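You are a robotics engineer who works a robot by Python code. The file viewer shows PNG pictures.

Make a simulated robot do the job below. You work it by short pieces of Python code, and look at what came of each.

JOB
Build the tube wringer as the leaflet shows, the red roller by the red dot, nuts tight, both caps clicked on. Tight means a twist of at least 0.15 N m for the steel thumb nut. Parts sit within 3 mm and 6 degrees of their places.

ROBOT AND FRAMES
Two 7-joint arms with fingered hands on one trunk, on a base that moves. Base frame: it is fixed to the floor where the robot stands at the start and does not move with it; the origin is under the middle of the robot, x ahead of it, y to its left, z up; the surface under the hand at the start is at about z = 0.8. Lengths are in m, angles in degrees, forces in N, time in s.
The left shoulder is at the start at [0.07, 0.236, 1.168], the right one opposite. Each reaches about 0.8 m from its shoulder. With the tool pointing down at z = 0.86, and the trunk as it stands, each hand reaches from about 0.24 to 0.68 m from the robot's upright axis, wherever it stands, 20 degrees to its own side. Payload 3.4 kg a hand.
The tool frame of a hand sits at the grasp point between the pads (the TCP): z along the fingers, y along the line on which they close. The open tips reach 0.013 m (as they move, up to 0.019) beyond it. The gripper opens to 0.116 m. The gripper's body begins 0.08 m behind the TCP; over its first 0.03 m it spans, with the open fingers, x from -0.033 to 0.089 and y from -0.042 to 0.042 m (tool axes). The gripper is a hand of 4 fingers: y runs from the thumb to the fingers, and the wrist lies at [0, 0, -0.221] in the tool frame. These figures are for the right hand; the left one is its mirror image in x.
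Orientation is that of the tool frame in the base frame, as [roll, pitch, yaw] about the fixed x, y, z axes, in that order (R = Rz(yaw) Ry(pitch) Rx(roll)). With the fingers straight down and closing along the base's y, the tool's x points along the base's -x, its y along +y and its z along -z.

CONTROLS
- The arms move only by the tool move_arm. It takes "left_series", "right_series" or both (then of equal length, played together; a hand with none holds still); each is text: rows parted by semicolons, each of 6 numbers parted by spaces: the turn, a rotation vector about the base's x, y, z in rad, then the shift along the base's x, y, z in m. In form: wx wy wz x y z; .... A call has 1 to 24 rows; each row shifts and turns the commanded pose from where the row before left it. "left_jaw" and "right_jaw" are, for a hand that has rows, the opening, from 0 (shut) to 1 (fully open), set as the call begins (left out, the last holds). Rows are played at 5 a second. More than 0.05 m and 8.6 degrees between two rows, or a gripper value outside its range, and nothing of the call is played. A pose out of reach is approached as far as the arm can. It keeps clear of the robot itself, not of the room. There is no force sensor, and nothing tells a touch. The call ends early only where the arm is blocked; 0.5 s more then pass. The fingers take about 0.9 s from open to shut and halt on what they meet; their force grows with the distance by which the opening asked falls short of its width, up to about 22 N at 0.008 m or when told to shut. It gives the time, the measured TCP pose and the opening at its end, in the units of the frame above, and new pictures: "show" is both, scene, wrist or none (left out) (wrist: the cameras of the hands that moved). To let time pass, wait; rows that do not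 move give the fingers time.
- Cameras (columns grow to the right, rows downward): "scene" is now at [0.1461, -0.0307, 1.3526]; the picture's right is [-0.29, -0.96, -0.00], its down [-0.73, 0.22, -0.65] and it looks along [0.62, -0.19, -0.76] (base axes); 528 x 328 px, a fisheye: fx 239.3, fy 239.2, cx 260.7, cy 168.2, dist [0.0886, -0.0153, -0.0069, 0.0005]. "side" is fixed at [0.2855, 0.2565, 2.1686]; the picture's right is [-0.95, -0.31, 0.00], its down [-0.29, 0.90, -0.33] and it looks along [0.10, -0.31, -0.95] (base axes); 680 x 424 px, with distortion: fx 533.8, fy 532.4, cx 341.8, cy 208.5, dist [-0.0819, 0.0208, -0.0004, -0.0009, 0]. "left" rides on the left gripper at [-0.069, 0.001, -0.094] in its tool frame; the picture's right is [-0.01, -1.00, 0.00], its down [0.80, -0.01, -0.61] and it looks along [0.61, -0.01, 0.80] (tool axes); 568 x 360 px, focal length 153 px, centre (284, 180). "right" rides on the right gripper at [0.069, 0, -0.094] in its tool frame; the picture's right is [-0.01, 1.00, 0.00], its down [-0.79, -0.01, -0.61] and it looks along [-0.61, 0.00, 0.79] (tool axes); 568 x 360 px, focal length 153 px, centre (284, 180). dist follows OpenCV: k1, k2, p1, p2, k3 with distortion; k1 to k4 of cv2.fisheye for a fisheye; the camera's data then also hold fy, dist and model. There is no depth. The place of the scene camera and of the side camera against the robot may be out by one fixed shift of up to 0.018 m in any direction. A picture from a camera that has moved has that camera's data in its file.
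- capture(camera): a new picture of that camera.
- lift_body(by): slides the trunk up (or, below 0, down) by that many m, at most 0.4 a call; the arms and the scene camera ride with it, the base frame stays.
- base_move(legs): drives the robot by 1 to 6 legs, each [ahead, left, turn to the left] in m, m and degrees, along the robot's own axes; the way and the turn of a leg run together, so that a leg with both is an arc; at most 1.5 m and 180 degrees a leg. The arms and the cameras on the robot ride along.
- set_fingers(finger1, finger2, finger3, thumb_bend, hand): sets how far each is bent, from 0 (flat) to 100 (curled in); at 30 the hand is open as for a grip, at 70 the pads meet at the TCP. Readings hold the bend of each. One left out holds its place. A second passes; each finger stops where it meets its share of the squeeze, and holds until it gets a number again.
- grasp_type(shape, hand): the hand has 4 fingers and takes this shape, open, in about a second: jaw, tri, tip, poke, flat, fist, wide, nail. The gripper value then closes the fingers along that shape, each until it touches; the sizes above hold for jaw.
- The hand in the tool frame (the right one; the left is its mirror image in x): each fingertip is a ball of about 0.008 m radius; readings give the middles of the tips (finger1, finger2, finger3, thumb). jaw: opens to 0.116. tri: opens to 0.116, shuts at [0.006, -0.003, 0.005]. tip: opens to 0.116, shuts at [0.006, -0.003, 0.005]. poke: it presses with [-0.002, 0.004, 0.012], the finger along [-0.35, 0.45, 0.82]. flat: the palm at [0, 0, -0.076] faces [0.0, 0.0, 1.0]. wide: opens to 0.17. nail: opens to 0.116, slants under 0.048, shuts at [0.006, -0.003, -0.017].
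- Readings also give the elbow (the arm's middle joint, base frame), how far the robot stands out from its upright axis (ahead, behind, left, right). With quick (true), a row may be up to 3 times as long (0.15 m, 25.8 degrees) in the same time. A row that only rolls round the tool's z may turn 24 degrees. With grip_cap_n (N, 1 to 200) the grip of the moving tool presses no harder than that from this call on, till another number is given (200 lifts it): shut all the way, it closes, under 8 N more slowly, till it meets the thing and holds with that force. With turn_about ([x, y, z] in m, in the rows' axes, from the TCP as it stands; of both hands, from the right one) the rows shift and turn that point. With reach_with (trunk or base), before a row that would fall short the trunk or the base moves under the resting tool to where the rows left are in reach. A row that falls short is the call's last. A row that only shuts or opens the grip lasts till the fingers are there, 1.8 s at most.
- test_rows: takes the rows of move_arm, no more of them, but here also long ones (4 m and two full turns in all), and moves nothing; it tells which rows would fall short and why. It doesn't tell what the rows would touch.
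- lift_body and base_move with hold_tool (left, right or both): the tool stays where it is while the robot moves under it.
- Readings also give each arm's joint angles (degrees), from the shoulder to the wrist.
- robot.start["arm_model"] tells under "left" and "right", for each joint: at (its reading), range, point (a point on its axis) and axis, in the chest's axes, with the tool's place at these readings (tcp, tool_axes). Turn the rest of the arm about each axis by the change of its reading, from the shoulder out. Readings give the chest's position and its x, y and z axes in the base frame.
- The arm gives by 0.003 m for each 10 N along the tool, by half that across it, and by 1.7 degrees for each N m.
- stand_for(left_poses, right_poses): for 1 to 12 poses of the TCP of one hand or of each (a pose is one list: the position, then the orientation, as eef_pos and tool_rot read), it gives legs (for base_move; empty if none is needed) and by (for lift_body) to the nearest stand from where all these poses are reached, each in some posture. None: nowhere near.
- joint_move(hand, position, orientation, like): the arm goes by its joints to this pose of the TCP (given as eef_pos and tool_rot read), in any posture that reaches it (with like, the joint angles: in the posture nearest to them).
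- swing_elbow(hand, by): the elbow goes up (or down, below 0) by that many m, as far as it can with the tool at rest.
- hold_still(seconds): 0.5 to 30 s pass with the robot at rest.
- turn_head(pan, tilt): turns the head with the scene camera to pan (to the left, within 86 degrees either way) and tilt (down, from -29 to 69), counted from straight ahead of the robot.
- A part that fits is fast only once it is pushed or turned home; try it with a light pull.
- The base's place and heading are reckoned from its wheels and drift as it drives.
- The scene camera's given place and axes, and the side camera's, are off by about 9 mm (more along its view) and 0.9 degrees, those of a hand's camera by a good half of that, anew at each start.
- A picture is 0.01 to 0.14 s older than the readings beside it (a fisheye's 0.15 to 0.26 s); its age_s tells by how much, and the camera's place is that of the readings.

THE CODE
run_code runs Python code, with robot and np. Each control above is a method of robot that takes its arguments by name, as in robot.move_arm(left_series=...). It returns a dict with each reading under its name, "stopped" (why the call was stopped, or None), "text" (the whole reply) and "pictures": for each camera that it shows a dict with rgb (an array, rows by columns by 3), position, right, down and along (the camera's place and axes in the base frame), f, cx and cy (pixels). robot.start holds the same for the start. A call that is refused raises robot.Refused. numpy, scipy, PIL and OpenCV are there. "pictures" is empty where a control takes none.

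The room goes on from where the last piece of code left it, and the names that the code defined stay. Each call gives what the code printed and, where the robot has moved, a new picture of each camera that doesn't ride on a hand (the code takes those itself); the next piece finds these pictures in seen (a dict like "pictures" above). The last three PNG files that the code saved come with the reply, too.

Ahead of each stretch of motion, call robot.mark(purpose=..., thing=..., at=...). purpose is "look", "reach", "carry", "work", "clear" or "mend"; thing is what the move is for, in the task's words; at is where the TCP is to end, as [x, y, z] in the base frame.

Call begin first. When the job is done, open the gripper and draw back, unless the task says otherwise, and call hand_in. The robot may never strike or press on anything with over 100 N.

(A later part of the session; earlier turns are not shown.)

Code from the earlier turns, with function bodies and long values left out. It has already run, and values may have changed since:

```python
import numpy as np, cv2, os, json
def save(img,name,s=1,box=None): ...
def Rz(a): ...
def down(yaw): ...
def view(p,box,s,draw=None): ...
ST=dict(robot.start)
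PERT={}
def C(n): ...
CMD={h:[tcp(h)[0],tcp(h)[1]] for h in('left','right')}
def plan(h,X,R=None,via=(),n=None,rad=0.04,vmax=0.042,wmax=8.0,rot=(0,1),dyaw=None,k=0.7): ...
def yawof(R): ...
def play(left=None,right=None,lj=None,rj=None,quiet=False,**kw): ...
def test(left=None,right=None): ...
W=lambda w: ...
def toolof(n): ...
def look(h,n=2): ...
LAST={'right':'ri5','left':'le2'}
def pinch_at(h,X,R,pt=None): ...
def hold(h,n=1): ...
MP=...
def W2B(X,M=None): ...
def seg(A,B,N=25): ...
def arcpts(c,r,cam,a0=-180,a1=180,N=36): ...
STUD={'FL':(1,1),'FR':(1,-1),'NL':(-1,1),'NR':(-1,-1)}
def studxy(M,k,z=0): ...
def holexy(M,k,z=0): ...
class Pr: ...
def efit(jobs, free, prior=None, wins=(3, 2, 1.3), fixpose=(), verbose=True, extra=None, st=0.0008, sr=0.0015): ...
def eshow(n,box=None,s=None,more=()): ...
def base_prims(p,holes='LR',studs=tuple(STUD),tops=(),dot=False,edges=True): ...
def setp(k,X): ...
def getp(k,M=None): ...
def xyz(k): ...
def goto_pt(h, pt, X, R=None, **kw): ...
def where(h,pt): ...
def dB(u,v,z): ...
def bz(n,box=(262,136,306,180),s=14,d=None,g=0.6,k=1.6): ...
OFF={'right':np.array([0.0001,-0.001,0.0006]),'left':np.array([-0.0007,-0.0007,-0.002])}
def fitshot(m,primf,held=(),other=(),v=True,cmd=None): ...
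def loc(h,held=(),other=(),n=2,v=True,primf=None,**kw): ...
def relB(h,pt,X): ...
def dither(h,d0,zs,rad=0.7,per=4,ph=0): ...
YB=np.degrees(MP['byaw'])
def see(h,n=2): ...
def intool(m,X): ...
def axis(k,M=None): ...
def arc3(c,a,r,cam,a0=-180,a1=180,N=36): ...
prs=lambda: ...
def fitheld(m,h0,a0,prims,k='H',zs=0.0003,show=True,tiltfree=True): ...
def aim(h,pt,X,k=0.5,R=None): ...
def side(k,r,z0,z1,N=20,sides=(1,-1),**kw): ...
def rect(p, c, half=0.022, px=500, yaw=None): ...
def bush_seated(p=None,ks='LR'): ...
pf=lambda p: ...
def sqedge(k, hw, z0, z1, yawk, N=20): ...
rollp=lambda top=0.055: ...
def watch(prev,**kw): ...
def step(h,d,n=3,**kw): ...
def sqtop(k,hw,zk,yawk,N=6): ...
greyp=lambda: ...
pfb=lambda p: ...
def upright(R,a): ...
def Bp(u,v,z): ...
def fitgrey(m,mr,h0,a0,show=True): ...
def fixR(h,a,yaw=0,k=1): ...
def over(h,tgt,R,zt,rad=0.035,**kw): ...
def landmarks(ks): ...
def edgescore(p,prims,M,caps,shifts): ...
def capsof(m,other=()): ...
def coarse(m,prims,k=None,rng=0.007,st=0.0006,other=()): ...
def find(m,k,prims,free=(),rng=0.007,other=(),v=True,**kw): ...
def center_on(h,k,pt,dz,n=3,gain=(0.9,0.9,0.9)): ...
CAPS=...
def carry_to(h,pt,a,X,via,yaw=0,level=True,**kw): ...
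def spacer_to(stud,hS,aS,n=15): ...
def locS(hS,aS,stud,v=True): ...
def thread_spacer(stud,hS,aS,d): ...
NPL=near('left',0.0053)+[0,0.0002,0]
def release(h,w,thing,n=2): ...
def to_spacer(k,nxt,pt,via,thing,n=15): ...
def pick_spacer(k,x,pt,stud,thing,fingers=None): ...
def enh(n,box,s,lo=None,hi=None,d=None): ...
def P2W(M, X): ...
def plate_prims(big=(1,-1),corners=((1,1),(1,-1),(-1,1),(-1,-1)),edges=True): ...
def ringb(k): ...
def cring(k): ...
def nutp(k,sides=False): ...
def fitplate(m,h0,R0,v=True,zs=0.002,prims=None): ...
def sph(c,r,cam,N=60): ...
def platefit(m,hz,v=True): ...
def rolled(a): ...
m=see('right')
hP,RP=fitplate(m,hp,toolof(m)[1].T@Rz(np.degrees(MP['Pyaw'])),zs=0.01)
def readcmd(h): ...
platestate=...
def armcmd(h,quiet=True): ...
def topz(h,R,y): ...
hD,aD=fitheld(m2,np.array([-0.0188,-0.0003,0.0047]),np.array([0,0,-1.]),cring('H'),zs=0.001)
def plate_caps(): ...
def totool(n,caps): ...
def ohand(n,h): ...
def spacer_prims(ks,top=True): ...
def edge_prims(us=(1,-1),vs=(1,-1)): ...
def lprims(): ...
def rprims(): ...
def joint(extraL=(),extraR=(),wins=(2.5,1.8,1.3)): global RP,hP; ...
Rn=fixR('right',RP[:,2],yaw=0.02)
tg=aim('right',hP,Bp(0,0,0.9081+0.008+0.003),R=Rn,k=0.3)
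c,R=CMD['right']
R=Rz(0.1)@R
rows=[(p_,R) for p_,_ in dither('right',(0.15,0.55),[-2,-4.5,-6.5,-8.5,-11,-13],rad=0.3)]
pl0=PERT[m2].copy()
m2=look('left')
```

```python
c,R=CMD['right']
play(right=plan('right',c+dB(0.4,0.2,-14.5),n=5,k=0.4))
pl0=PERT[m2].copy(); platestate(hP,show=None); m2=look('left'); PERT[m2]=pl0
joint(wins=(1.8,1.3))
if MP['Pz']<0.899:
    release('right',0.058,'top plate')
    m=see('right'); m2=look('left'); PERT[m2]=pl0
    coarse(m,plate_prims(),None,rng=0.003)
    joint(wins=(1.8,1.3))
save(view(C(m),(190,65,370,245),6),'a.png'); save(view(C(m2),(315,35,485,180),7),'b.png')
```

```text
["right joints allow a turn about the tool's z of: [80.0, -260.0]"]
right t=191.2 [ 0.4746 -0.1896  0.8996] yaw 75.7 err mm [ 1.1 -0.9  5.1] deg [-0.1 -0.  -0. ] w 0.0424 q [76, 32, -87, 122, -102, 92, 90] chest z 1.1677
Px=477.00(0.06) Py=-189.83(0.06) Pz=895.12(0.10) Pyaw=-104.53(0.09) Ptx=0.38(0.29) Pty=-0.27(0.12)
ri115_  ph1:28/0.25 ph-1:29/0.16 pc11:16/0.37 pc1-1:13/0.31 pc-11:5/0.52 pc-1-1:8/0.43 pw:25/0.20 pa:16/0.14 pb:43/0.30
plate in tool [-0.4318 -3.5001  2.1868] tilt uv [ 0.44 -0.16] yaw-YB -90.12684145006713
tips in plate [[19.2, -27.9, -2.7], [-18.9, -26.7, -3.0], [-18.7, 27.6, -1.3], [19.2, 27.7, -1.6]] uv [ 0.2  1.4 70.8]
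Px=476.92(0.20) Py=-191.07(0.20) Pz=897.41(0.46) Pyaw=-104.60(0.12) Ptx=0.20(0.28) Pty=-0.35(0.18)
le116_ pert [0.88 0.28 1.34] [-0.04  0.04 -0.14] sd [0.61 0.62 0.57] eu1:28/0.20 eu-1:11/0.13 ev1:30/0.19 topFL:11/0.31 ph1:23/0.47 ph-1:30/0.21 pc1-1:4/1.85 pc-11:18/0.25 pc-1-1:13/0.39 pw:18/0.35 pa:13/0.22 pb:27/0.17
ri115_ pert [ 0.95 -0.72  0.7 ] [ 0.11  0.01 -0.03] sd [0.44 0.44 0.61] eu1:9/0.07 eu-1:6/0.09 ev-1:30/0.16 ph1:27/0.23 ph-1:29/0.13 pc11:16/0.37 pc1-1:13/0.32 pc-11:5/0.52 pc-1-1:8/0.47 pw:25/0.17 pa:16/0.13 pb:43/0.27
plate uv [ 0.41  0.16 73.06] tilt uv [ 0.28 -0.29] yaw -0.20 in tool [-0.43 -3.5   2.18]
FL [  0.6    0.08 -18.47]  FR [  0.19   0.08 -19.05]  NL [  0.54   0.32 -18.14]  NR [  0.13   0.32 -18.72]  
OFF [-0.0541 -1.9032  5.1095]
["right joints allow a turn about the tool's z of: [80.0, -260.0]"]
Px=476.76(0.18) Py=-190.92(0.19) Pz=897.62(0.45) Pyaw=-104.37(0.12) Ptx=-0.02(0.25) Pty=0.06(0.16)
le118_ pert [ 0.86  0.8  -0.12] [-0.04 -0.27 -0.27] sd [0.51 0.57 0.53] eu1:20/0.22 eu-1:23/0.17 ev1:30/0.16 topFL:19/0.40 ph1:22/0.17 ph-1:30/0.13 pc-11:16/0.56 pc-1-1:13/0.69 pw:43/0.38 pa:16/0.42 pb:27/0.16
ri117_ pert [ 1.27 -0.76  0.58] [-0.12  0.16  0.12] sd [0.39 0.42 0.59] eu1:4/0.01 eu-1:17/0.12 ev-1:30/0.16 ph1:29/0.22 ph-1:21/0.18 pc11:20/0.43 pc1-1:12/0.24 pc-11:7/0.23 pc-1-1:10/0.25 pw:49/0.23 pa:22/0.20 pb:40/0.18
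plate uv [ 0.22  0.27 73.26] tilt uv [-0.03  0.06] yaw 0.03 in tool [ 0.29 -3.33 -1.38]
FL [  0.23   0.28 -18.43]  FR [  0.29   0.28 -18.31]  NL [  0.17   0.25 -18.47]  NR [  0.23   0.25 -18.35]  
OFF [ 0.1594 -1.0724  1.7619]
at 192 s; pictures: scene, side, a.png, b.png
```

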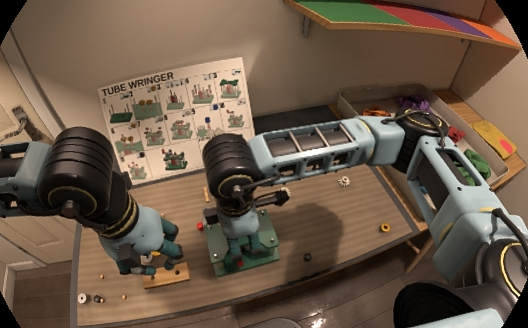

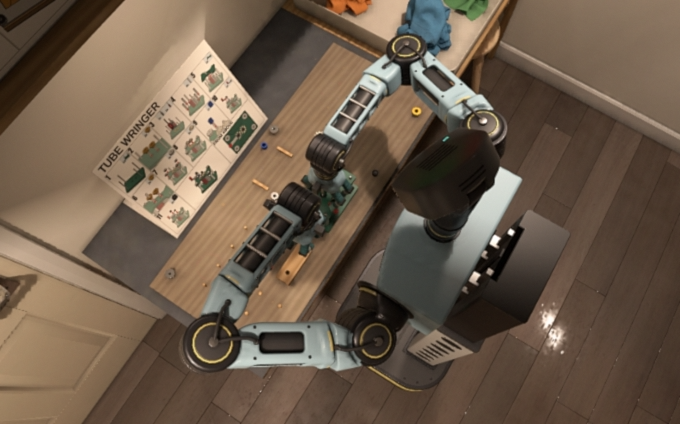

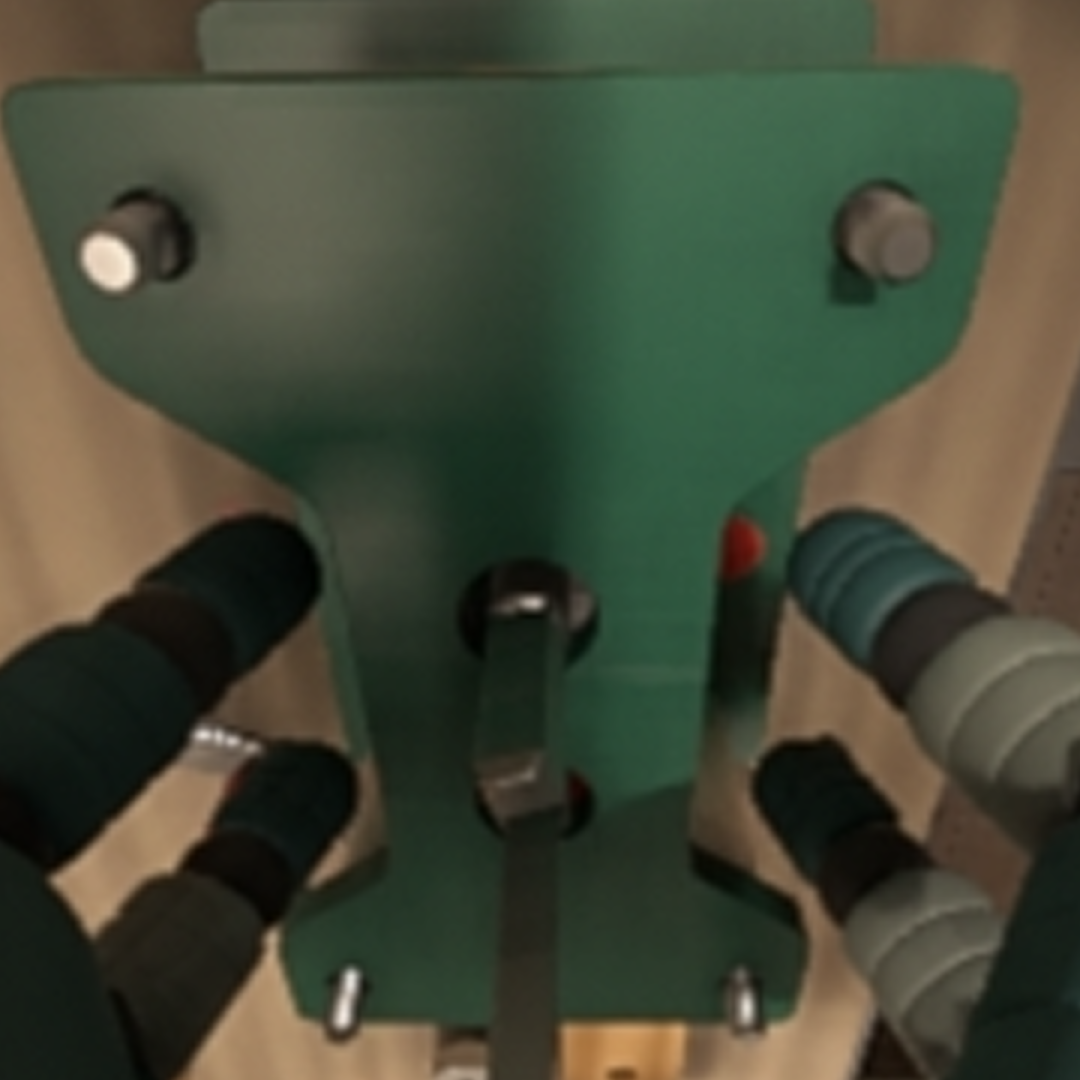

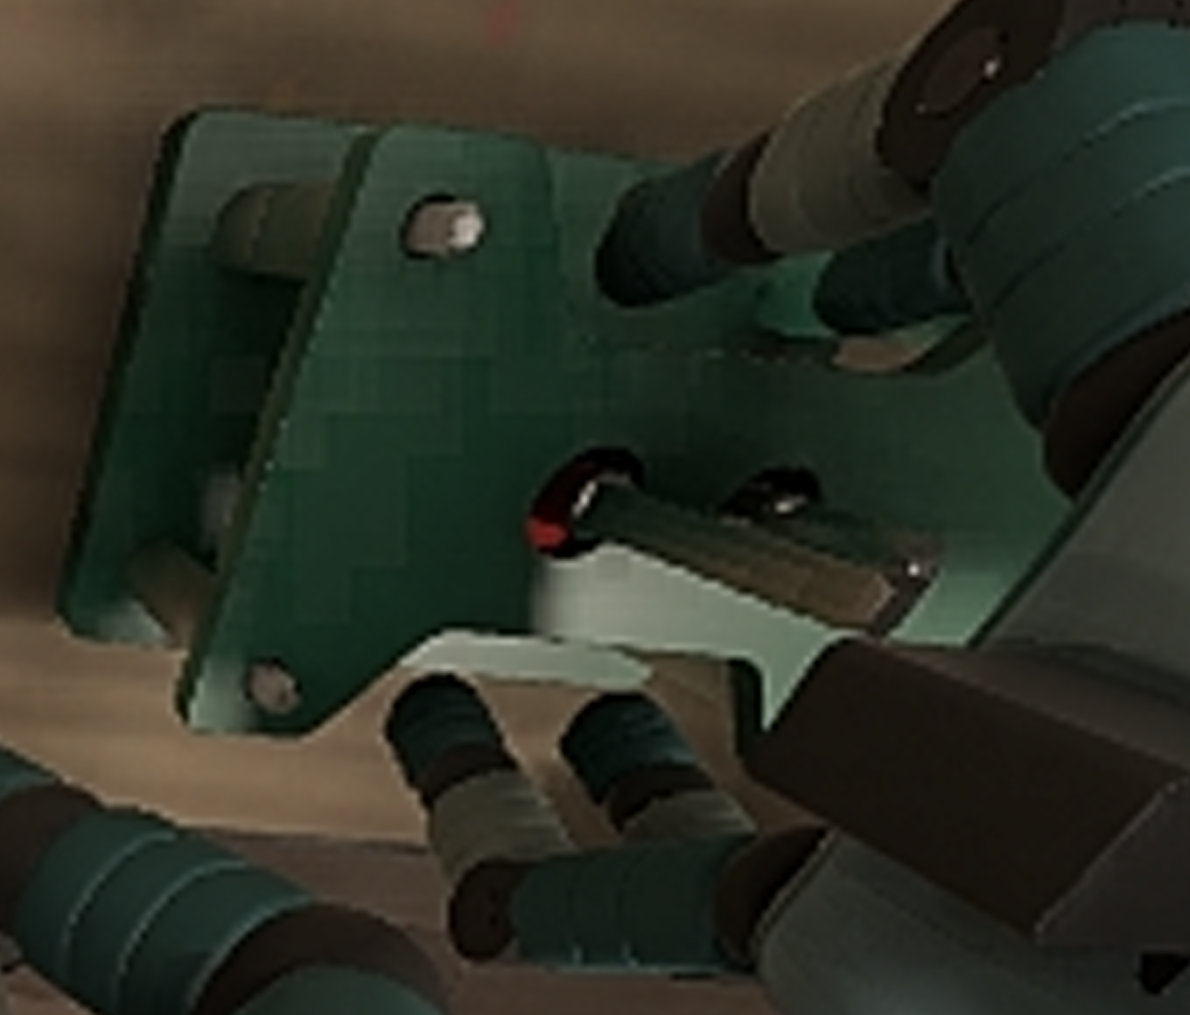

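```python
MP.update(Ptx=0,Pty=0); mP=m; mL=m2
def toprims(ks): return [Pr('top'+k,lambda M,c,k=k:arcpts(studxy(M,k,M['sz']),M['str_'],c,N=20),'Y',0) for k in ks]
efit({mP:(edge_prims(vs=(-1,))+plate_prims(corners=())+toprims(['FR','NR']),totool(mP,plate_caps()),CAPS[1::2])},['sz','str_'],fixpose=[mP],wins=(1.5,1.2)) if False else None
pr_=[Pr('top'+k,lambda M,c,k=k:arcpts(studxy(M,k,M['sz']),M['str_'],c,N=20),'Y',0,own=True) for k in('FR','NR')]
efit({mP:(pr_,)},['sz','str_'],fixpose=[mP],wins=(2,1.2))
def sqpts(c,hw,yaw,z):
    k=[np.array([np.cos(yaw+np.pi/4+i*np.pi/2),np.sin(yaw+np.pi/4+i*np.pi/2),0])*hw*np.sqrt(2) for i in range(5)]
    return np.vstack([seg(np.r_[c[:2],z]+k[i],np.r_[c[:2],z]+k[i+1],6) for i in range(4)])
d=[(sqpts(holexy(MP,'R'),0.0035,np.radians(YB+15),z),(0,255,255)) for z in(0.901,0.923)]+[(sqpts(holexy(MP,'R'),0.0022,np.radians(YB+15),0.926),(255,255,0))]
d+=[(sqpts(holexy(MP,'L'),0.0035,np.radians(YB),z),(255,0,255)) for z in(0.901,0.952)]+[(sqpts(holexy(MP,'L'),0.0022,np.radians(YB),0.955),(255,255,0))]
save(bz(mP,(255,150,300,275),10,d),'a.png')
save(bz(mL,(380,95,460,135),15,d),'b.png')
save(np.hstack([bz(mP,(198,90,228,120),20,[(pr_[0].fn(MP,C(mP)['position']),(255,0,255))],k=1),bz(mP,(322,88,352,118),20,[(pr_[1].fn(MP,C(mP)['position']),(255,0,255))],k=1)]),'c.png')
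```

```text
sz=83.99(0.13) str_=1.96(0.04)
ri117_  topFR:20/0.31 topNR:18/0.17
at 192 s; pictures: a.png, b.png, c.png
```

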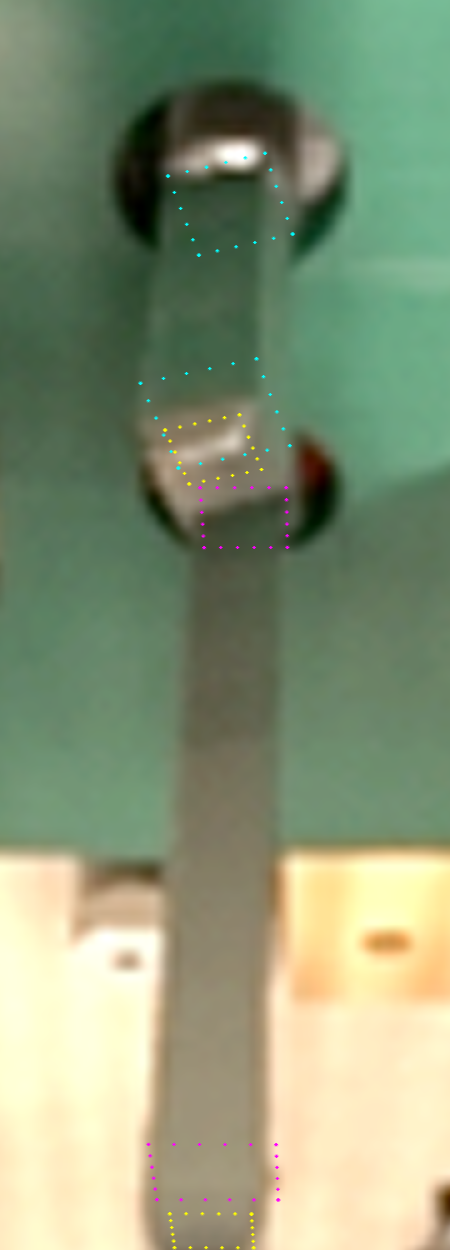

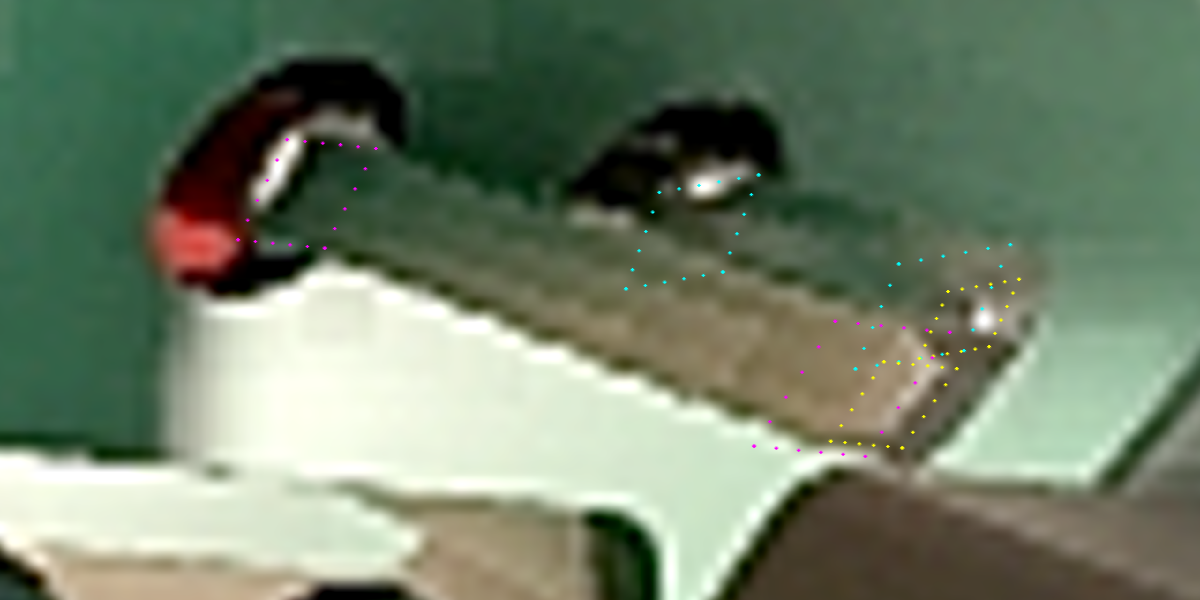

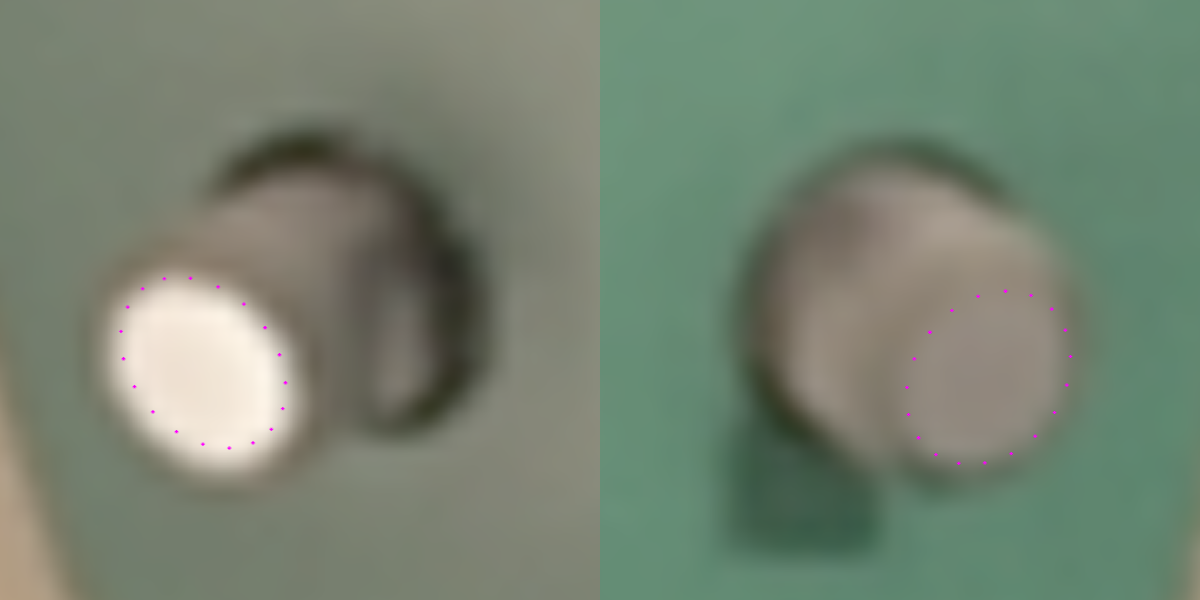

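```python
setp('Cb',[0.324,-0.524,0.8208])
Rr=down(YB+90); tr=pinch_at('right',getp('Cb'),Rr,NPL*[-1,1,1]); tr[2]=0.852
c=CMD['right'][0]
pr=plan('right',tr,Rr,via=[np.r_[c[:2],0.95],np.r_[tr[:2]+[0.03,0.05],0.93]],rad=0.04,n=18)
m2=mL; LAST['left']=m2
hD,aD=fitheld(m2,hD,aD,cring('H'),zs=0.001)
XG=np.r_[holexy(MP,'R')[:2],0.9455]
yawd=YB+90-yawof(CMD['left'][1])
pl=carry_to('left',hD,aD,XG,via=[Bp(0,0.05,0.985),np.r_[XG[:2],0.985]],yaw=yawd,rad=0.025,n=16,rot=(0,0.95),k=0.4)
pl=hold('left',4)+pl
for i in range(20):
    a=pl[i]; b=pr[min(i,17)]; print(i,(W2B(a[0]+a[1]@hD)*1000).round(0),round(yawof(a[1])-YB),(W2B(b[0])*1000).round(0))
test(left=pl,right=pr+[pr[-1]]*2)
```

```text
Hx=490.71(0.35) Hy=-41.24(0.12) Hz=980.17(0.76) Htx=1.11(1.48) Hty=0.19(1.54)
le118_  H_ofr:26/0.27 H_ofb:39/0.27
in tool [-19.83  -0.67   4.25] tilt uv [1.  0.5]
0 [-25. 151. 156.] 5 [-4.  2. 80.]
1 [-25. 151. 156.] 5 [-4.  2. 95.]
2 [-25. 151. 156.] 5 [ -4.  -3. 113.]
3 [-25. 151. 156.] 5 [ -7. -22. 123.]
4 [-22. 144. 157.] 9 [-11. -47. 122.]
5 [-18. 135. 157.] 13 [-15. -75. 120.]
6 [-14. 124. 157.] 19 [ -20. -105.  118.]
7 [-10. 113. 158.] 24 [ -25. -135.  116.]
8 [ -6. 101. 158.] 30 [ -30. -167.  114.]
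9 [ -1.  88. 159.] 37 [ -35. -198.  112.]
10 [  3.  74. 159.] 43 [ -39. -229.  110.]
11 [  7.  60. 160.] 50 [ -44. -258.  107.]
12 [  9.  45. 160.] 57 [ -49. -284.   97.]
13 [  9.  30. 160.] 63 [ -53. -303.   80.]
14 [  7.  15. 160.] 70 [ -57. -316.   62.]
15 [  5.   0. 160.] 75 [ -61. -327.   47.]
16 [  3. -12. 153.] 81 [ -63. -336.   35.]
17 [  2. -16. 142.] 85 [ -65. -341.   28.]
18 [  0. -16. 130.] 89 [ -65. -341.   28.]
19 [ -0. -16. 121.] 90 [ -65. -341.   28.]
every row is in reach
left fingertips at the last pose, as now bent (base frame): [[0.454, -0.203, 0.945], [0.448, -0.24, 0.945], [0.477, -0.248, 0.945], [0.489, -0.212, 0.945]]
right fingertips at the last pose, as now bent (base frame): [[0.289, -0.516, 0.848], [0.298, -0.479, 0.848], [0.37, -0.497, 0.848], [0.36, -0.534, 0.848]]
at 192 s; pictures: scene, side
```

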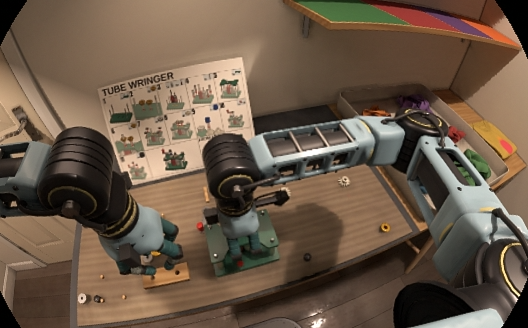

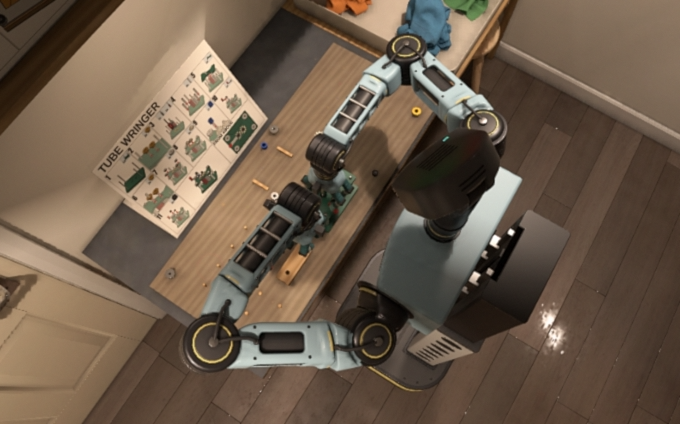

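```python
robot.mark(purpose='carry',thing='bushing',at=pl[-1][0].tolist())
play(left=pl,right=pr)
m=see('right'); x=find(m,'Cb',cring('Cb'),free=['Cbz'],prior={'Cbz':0.002},rng=0.01)
m2=see('left'); hD,aD=fitheld(m2,hD,aD,cring('H'),zs=0.001)
save(eshow(m,box=(230,90,340,200)) if m in efit.D else view(C(m),(214,90,354,210),6,[(cring('Cb')[0].fn(MP,C(m)['position']),(0,255,255))]),'a.png')
save(view(C(m2),(184,50,384,250),6,[(p_.fn(MP,C(m2)['position']),(0,255,255)) for p_ in plate_prims()+edge_prims()]),'b.png')
```

```text
["left joints allow a turn about the tool's z of: [260.0, -90.0]", "right joints allow a turn about the tool's z of: [140.0, -200.0]"]
left t=197.5 [ 0.4659 -0.2229  0.9496] yaw 75.6 err mm [-1.1  2.4  0.3] deg [ 0.1 -0.2  0. ] w 0.0179 q [116, -3, -111, 97, -65, 68, 90] chest z 1.1696
right t=197.5 [ 0.3307 -0.5051  0.8524] yaw 75.2 err mm [1.8 0.5 0.4] deg [ 0.5  0.2 -0.4] w 0.0575 q [67, 107, -91, 135, -102, 69, 30] chest z 1.1696
Cbx=324.11(0.11) Cby=-524.86(0.24) Cbz=820.79(0.60)
ri119_  Cb_ofr:40/0.17 Cb_ofb:40/0.17
Cb coarse [ 0.2 -1. ] in tool [19.96  0.28 31.58]
Hx=471.93(0.17) Hy=-206.07(0.35) Hz=945.11(0.84) Htx=1.37(1.45) Hty=-4.57(1.20)
le120_  H_ofr:27/0.15 H_ofb:37/0.33
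in tool [-19.2   -0.72   4.77] tilt uv [ 2.4 -4.1]
at 198 s; pictures: scene, side, a.png, b.png
```

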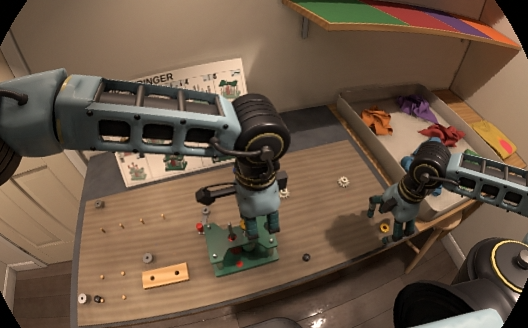

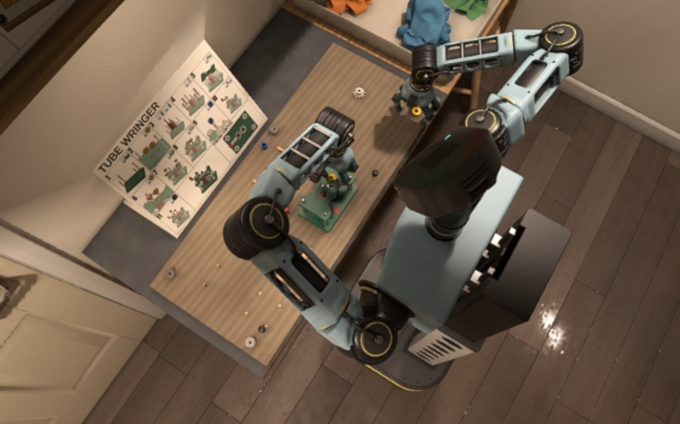

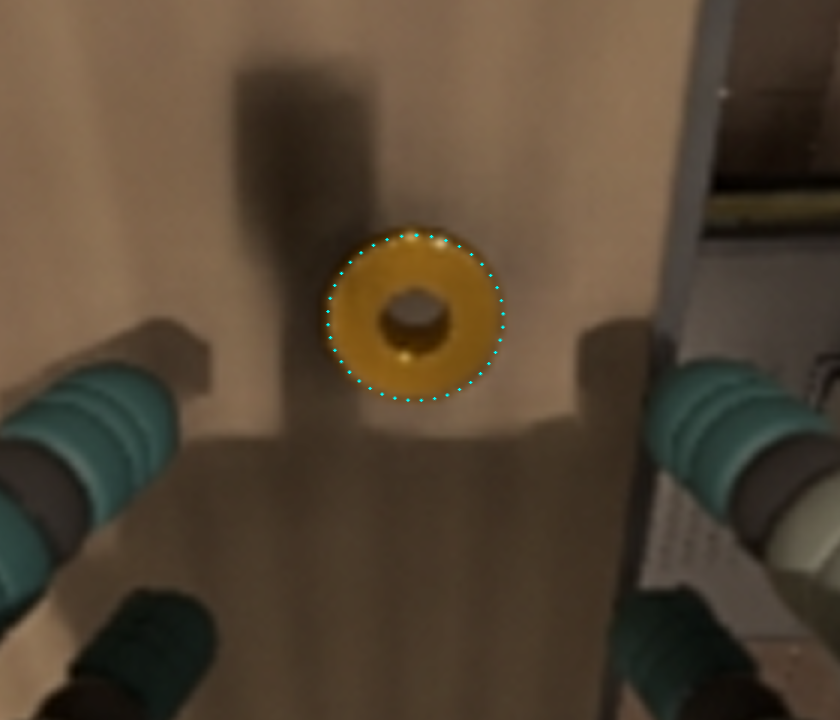

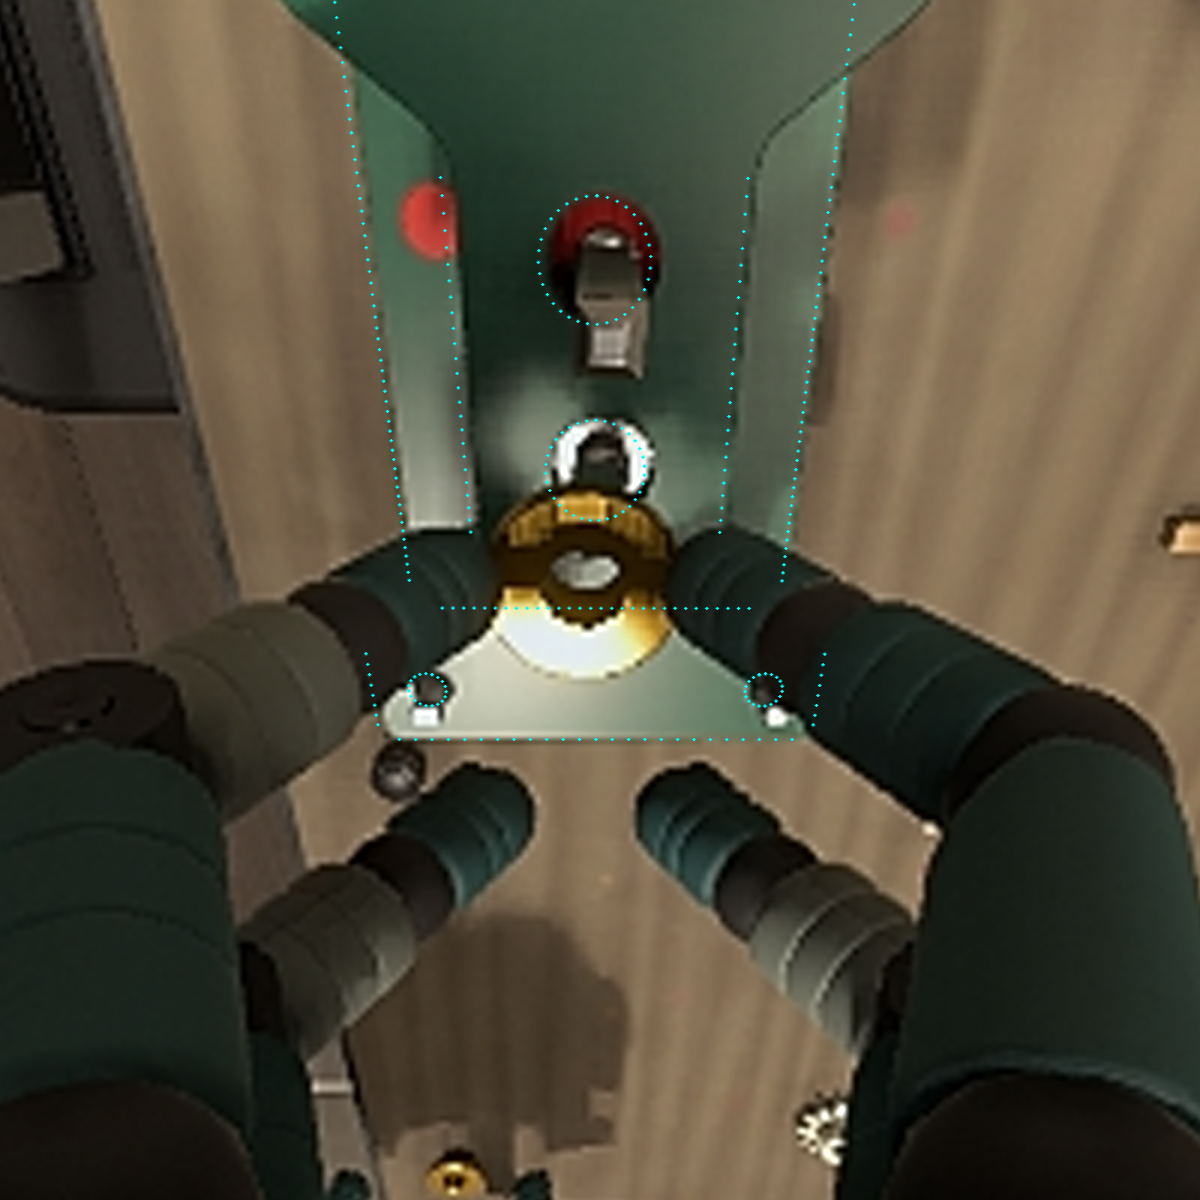

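```python
MP.update(px1=0.029,px2=0.047)
def shoulder_prims(own=True):
    o=[]
    for s in(1,-1):
        for t in(1,-1):
            def f(M,c,s=s,t=t):
                a=np.array([s*M['px1'],t*M['pw'],0]); b=np.array([s*M['px2'],t*M['pa'],0]); return P2W(M,seg(a+(b-a)*0.2,a+(b-a)*0.8,14))
            o.append(Pr('psh',f,own=own,sig=0.5))
    return o
efit({mP:(shoulder_prims(),(),CAPS[1::2]),mL:(shoulder_prims(),(),ohand(mL,'right')[:0]+CAPS[1::2])},['px1','px2'],fixpose=[mP,mL],wins=(4,2,1.3))
ZP=MP['Pz']; TOPS={'L':0.957,'R':0.928}
def top_prims(p,big=(1,-1),tops=tuple(STUD),basee=True):
    o=[q for q in plate_prims(big=big,corners=())]+shoulder_prims()
    for q in o: q.own=False
    o+=[Pr('top'+k,lambda M,c,k=k:arcpts(studxy(M,k,M['sz']),0.0021,c,N=16),'Y',0,sig=0.5) for k in tops]
    if basee:
        for q in edge_prims():
            def f(M,c,q=q):
                X=q.fn(M,c); s=(ZP-0.004-X[:,2])/(c[2]-X[:,2]); Y=X+(c-X)*s[:,None]; b=np.array([W2B(y) for y in Y])
                w=np.interp(np.abs(b[:,1]),[0,0.029,0.047,0.07],[0.022,0.022,0.044,0.044])
                return X,~((np.abs(b[:,0])<w+0.004)&(np.abs(b[:,1])<0.0735))
            X,ok=f(MP,p['position'])
            if ok.sum()>5:
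                idx=np.split(np.where(ok)[0],np.where(np.diff(np.where(ok)[0])>1)[0]+1)
                o+=[Pr(q.name,lambda M,c,q=q,i=i:q.fn(M,c)[i],sig=0.7) for i in idx if len(i)>3]
    return o
def shaftcaps(): return [(np.r_[holexy(MP,k)[:2],0.895],np.r_[holexy(MP,k)[:2],TOPS[k]-0.003],0.0052,0.0052) for k in 'LR']
def heldcap(hp,r=0.0128,L=0.008): return [(hp+[0,0,0.002],hp+[0,0,L],r,r*0.75)]
hD=np.array([-0.0192,-0.0005,0.0046])
sc=fitshot(m2,lambda p:top_prims(p),heldcap(hD),shaftcaps()); print(sc,OFF['left']*1000)
save(eshow(m2),'a.png')
print('bush rel hole',relB('left',hD,holexy(MP,'R')))
p=C(m2); d=[(sqpts(holexy(MP,'L'),0.0035,np.radians(YB),z),(255,0,255)) for z in(0.901,0.953)]+[(sqpts(holexy(MP,'L'),0.0022,np.radians(YB),0.957),(255,255,0))]
d+=[(sqpts(holexy(MP,'R'),0.0035,np.radians(YB+15),z),(0,255,255)) for z in(0.901,)]+[(arc3(where('left',hD),[0,0,1.],r,p['position']),(0,255,0)) for r in(0.0128,0.0052)]
save(bz(m2,(260,75,310,170),12,d,k=1),'b.png')
```

```text
px1=30.20(0.25) px2=45.78(0.22)
ri117_  psh:47/0.09
le118_  psh:41/0.27

le120_ pert [-1.23  0.94  0.82] [ 0.03 -0.03 -0.04] sd [0.2  0.23 0.18] ph1:20/0.23 ph-1:20/0.18 pw:47/0.21 pa:16/0.39 pb:33/0.17 psh:28/0.39 topFL:16/0.14 topNL:15/0.40 topNR:6/0.13 eu1:40/0.23 eu-1:40/0.17
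318.384448634665 [-1.9317  1.0067  1.0923]
bush rel hole [ -2.3176  -0.1277 121.8499]
Traceback (most recent call last):
  File "code120", line 34, in <module>
    d+=[(sqpts(holexy(MP,'R'),0.0035,np.radians(YB+15),z),(0,255,255)) for z in(0.901,)]+[(arc3(where('left',hD),[0,0,1.],r,p['position']),(0,255,0)) for r in(0.0128,0.0052)]
                                                                                           ~~~~^^^^^^^^^^^^^^^^^^^^^^^^^^^^^^^^^^^^^^^^^^^
  File "code42", line 6, in arc3
    e1=c-cam; e1=e1-a*(e1@a); e1/=np.linalg.norm(e1); e2=np.cross(a,e1); t=np.radians(np.linspace(a0,a1,N))
                    ~^^~~~~~
TypeError: can't multiply sequence by non-int of type 'numpy.float64'
at 198 s; pictures: a.png
```

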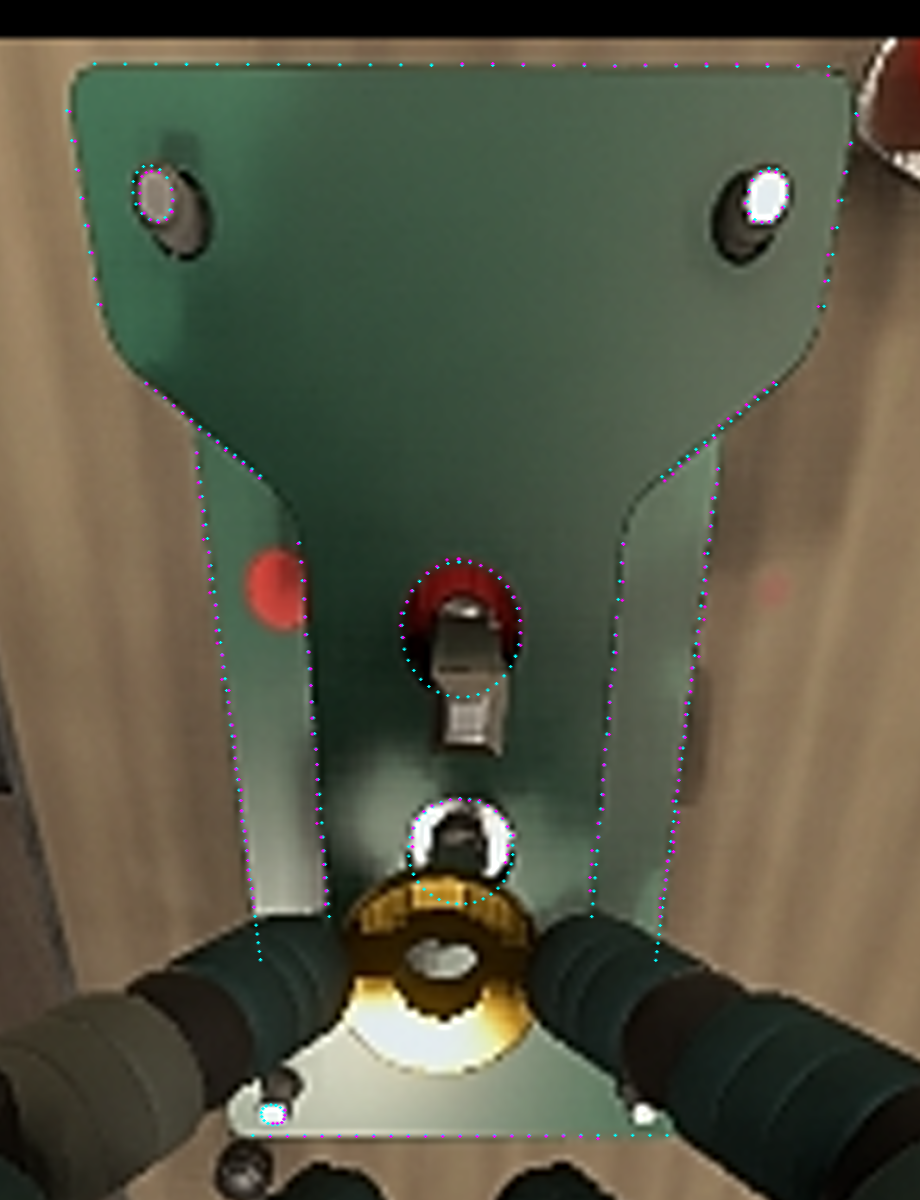

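```python
Z=np.array([0,0,1.]); p=C(m2)
d=[(arc3(where('left',hD),Z,r,p['position']),(0,255,0)) for r in(0.0128,0.0052)]+[(arc3(where('left',hD)-Z*0.012,Z,0.0052,p['position']),(255,0,255))]
save(bz(m2,(260,120,306,168),18,d,k=1,g=0.8),'b.png')
NPR=np.array([0.019,0.0,0.0048])
tl=aim('left',hD,np.r_[holexy(MP,'R')[:2]+dB(0.2,0,0)[:2],0.9405],k=0.1)
tr=goto_pt('right',NPR,getp('Cb')+[0,0,0.0005]); 
robot.mark(purpose='reach',thing='bushing',at=tr.tolist())
play(left=plan('left',tl,via=[np.r_[tl[:2],CMD['left'][0][2]]],n=5,rad=0.002,k=0.3),right=plan('right',tr,via=[np.r_[tr[:2],0.84]],n=6,rad=0.005),rj=W(0.036))
m=see('right'); x=find(m,'Cb',cring('Cb'),free=['Cbz'],prior={'Cbz':0.002},rng=0.004)
m2=loc('left',heldcap(hD),shaftcaps(),primf=top_prims,v=False); print('bush rel hole',relB('left',hD,holexy(MP,'R')))
p=C(m2); d=[(arc3(where('left',hD),Z,r,p['position']),(0,255,0)) for r in(0.0128,0.0052)]
save(bz(m2,(260,120,306,168),18,d,k=1,g=0.8),'a.png')
```

```text
["left joints allow a turn about the tool's z of: [260.0, -90.0]", "right joints allow a turn about the tool's z of: [140.0, -200.0]"]
left t=199.1 [ 0.4692 -0.2265  0.9466] yaw 75.6 err mm [-0.1 -0.8  2. ] deg [ 0.1 -0.2  0. ] w 0.0179 q [115, -4, -111, 96, -65, 68, 89] chest z 1.1696
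right t=199.1 [ 0.329  -0.5054  0.826 ] yaw 75.4 err mm [0.7 0.9 0.3] deg [ 0.5  0.2 -0.2] w 0.0356 q [64, 105, -94, 132, -105, 64, 31] chest z 1.1696
Cbx=325.33(0.11) Cby=-524.65(0.22) Cbz=821.42(0.40)
ri121_  Cb_ofr:40/0.15 Cb_ofb:40/0.24
Cb coarse [1.4 0.8] in tool [19.11 -1.76  4.56]
le122_ score 299 true-cmd [-0.92 -0.95  1.76]
bush rel hole [  1.459   -1.5913 117.8296]
at 199 s; pictures: scene, side, b.png, a.png
```

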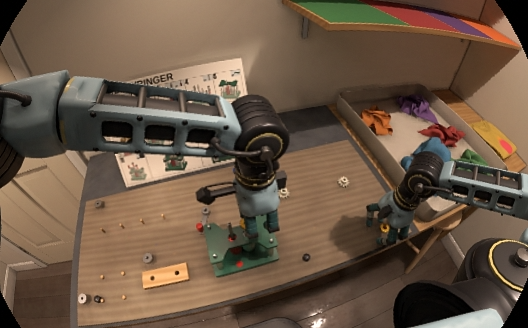

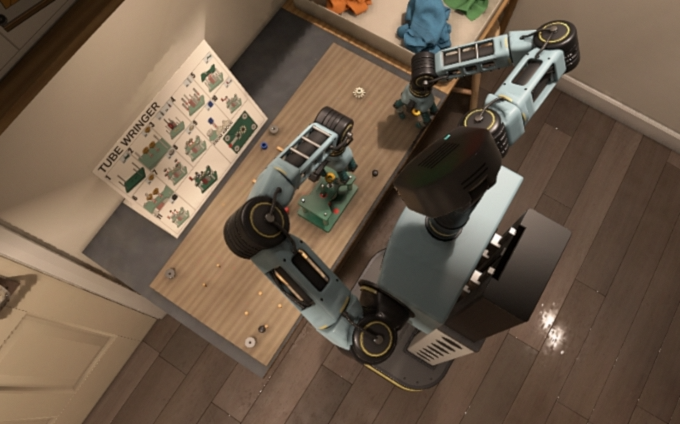

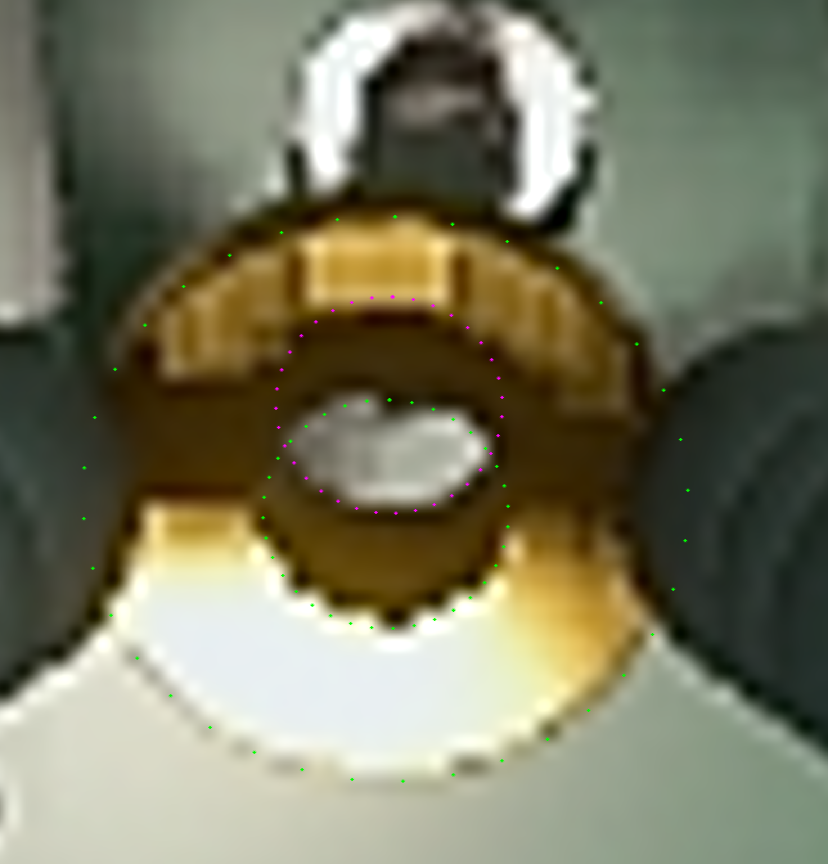

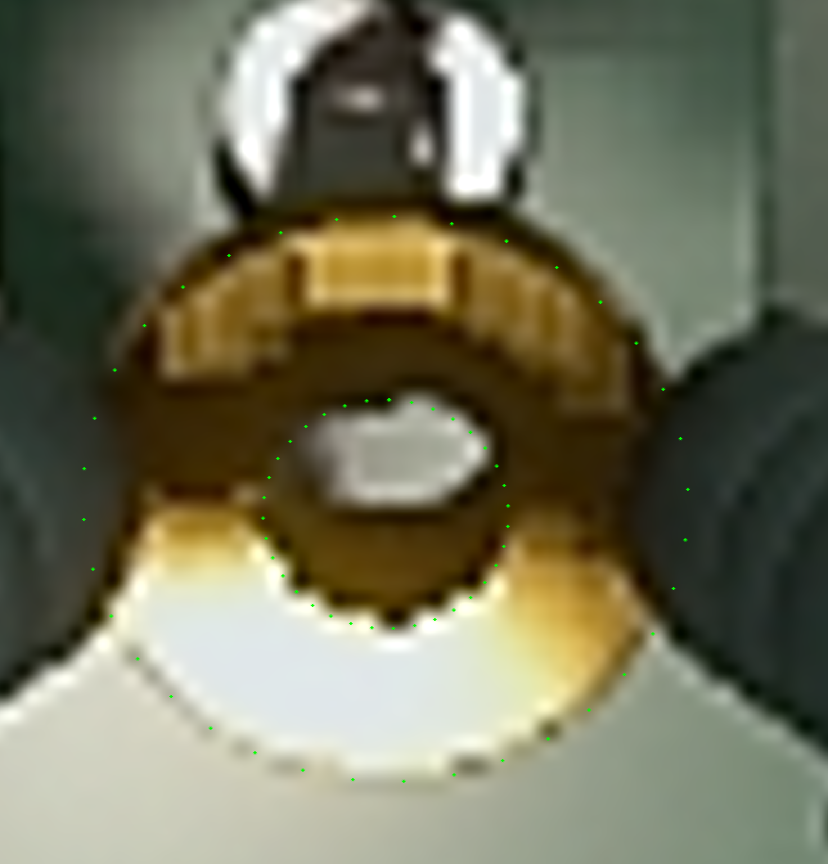

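```python
e=relB('left',hD,holexy(MP,'R')); c,R=CMD['left']; d0=(-e[0]*0.9+0.15,-e[1]*0.9)
rows=[(c+dB(*d0,0),R)]*2+dither('left',d0,[-2.5,-5,-7.5,-10.5,-14,-17],rad=0.3)
robot.mark(purpose='carry',thing='bushing',at=np.r_[c[:2],0.906].tolist())
play(left=rows,right=hold('right',1),rj=W(0.019)); print(ST['right_fingertips'])
m=see('right'); x=find(m,'Cb',cring('Cb'),free=['Cbz'],prior={'Cbz':0.002},rng=0.003); hC=x
m2=loc('left',heldcap(hD),shaftcaps(),primf=top_prims,v=False); print('bush rel hole',relB('left',hD,holexy(MP,'R')))
p=C(m2); d=[(arc3(where('left',hD),Z,r,p['position']),(0,255,0)) for r in(0.0128,0.0052)]
save(bz(m2,(260,120,306,168),18,d,k=1,g=0.8),'a.png')
```

```text
["left joints allow a turn about the tool's z of: [260.0, -90.0]", "right joints allow a turn about the tool's z of: [140.0, -200.0]"]
left t=201.3 [ 0.4679 -0.2246  0.928 ] yaw 75.6 err mm [-0.6 -0.6  0.4] deg [ 0.2 -0.2  0. ] w 0.0179 q [114, -4, -113, 97, -67, 66, 90] chest z 1.1696
right t=201.3 [ 0.3277 -0.5072  0.8281] yaw 75.3 err mm [-0.6 -0.9  2.4] deg [ 0.5  0.2 -0.3] w 0.0146 q [64, 105, -94, 132, -105, 64, 31] chest z 1.1696
[[0.0189, 0.0143, 0.0047], [-0.0189, 0.0148, 0.0042], [-0.0191, -0.0141, 0.0034], [0.0191, -0.0141, 0.004]]
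Cbx=326.05(0.32) Cby=-521.74(0.75) Cbz=820.19(1.45)
ri123_  Cb_ofr:9/0.50 Cb_ofb:20/0.37
Cb coarse [0.6 2.4] in tool [15.1  -2.29  6.73]
le124_ score 270 true-cmd [-1.46 -0.6   1.53]
bush rel hole [ -0.2927   0.045  100.5812]
at 201 s; pictures: scene, side, a.png
```

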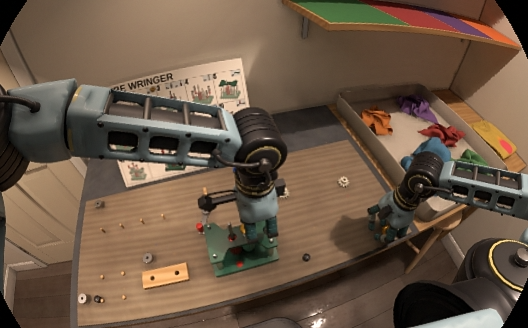

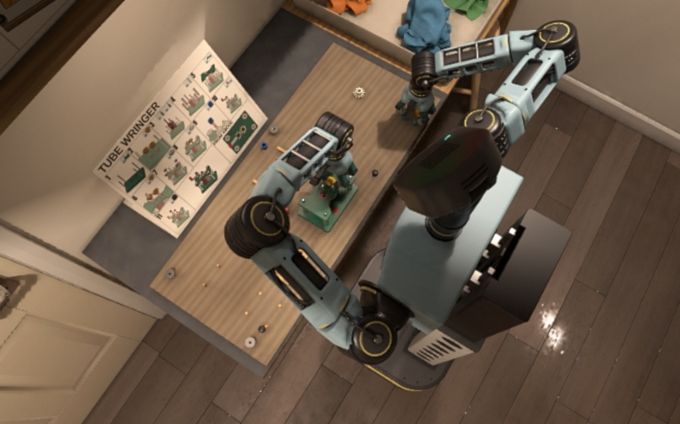

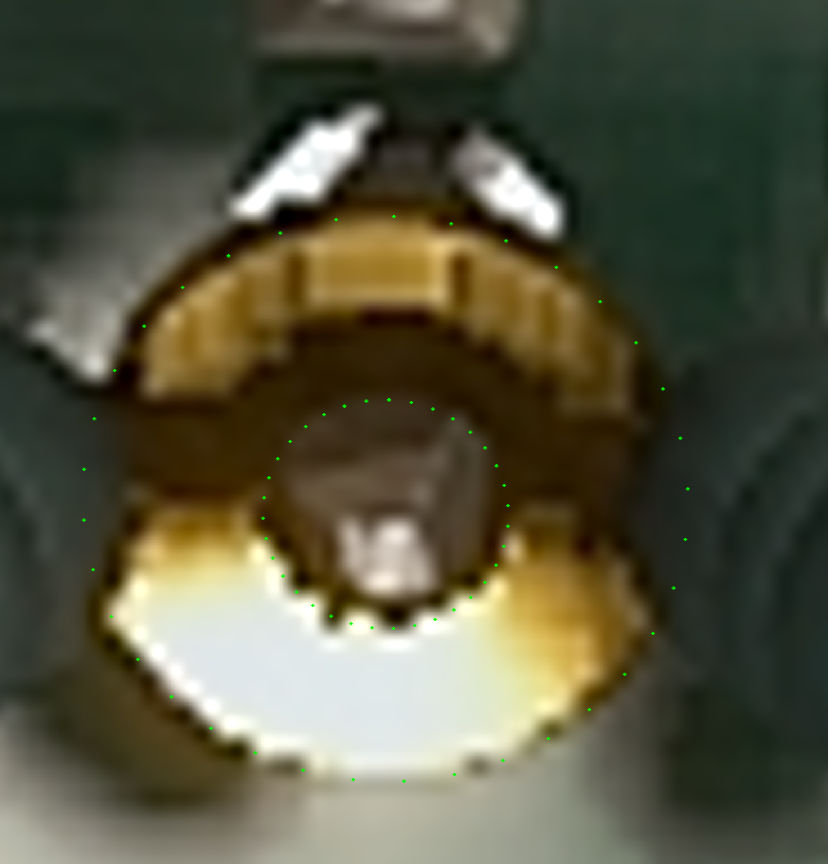

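```python
save(np.hstack([view(C('ri121_'),(234,115,334,225),6),view(C(m),(234,115,334,225),6)]),'a.png')
```

```text
at 201 s; pictures: a.png
```

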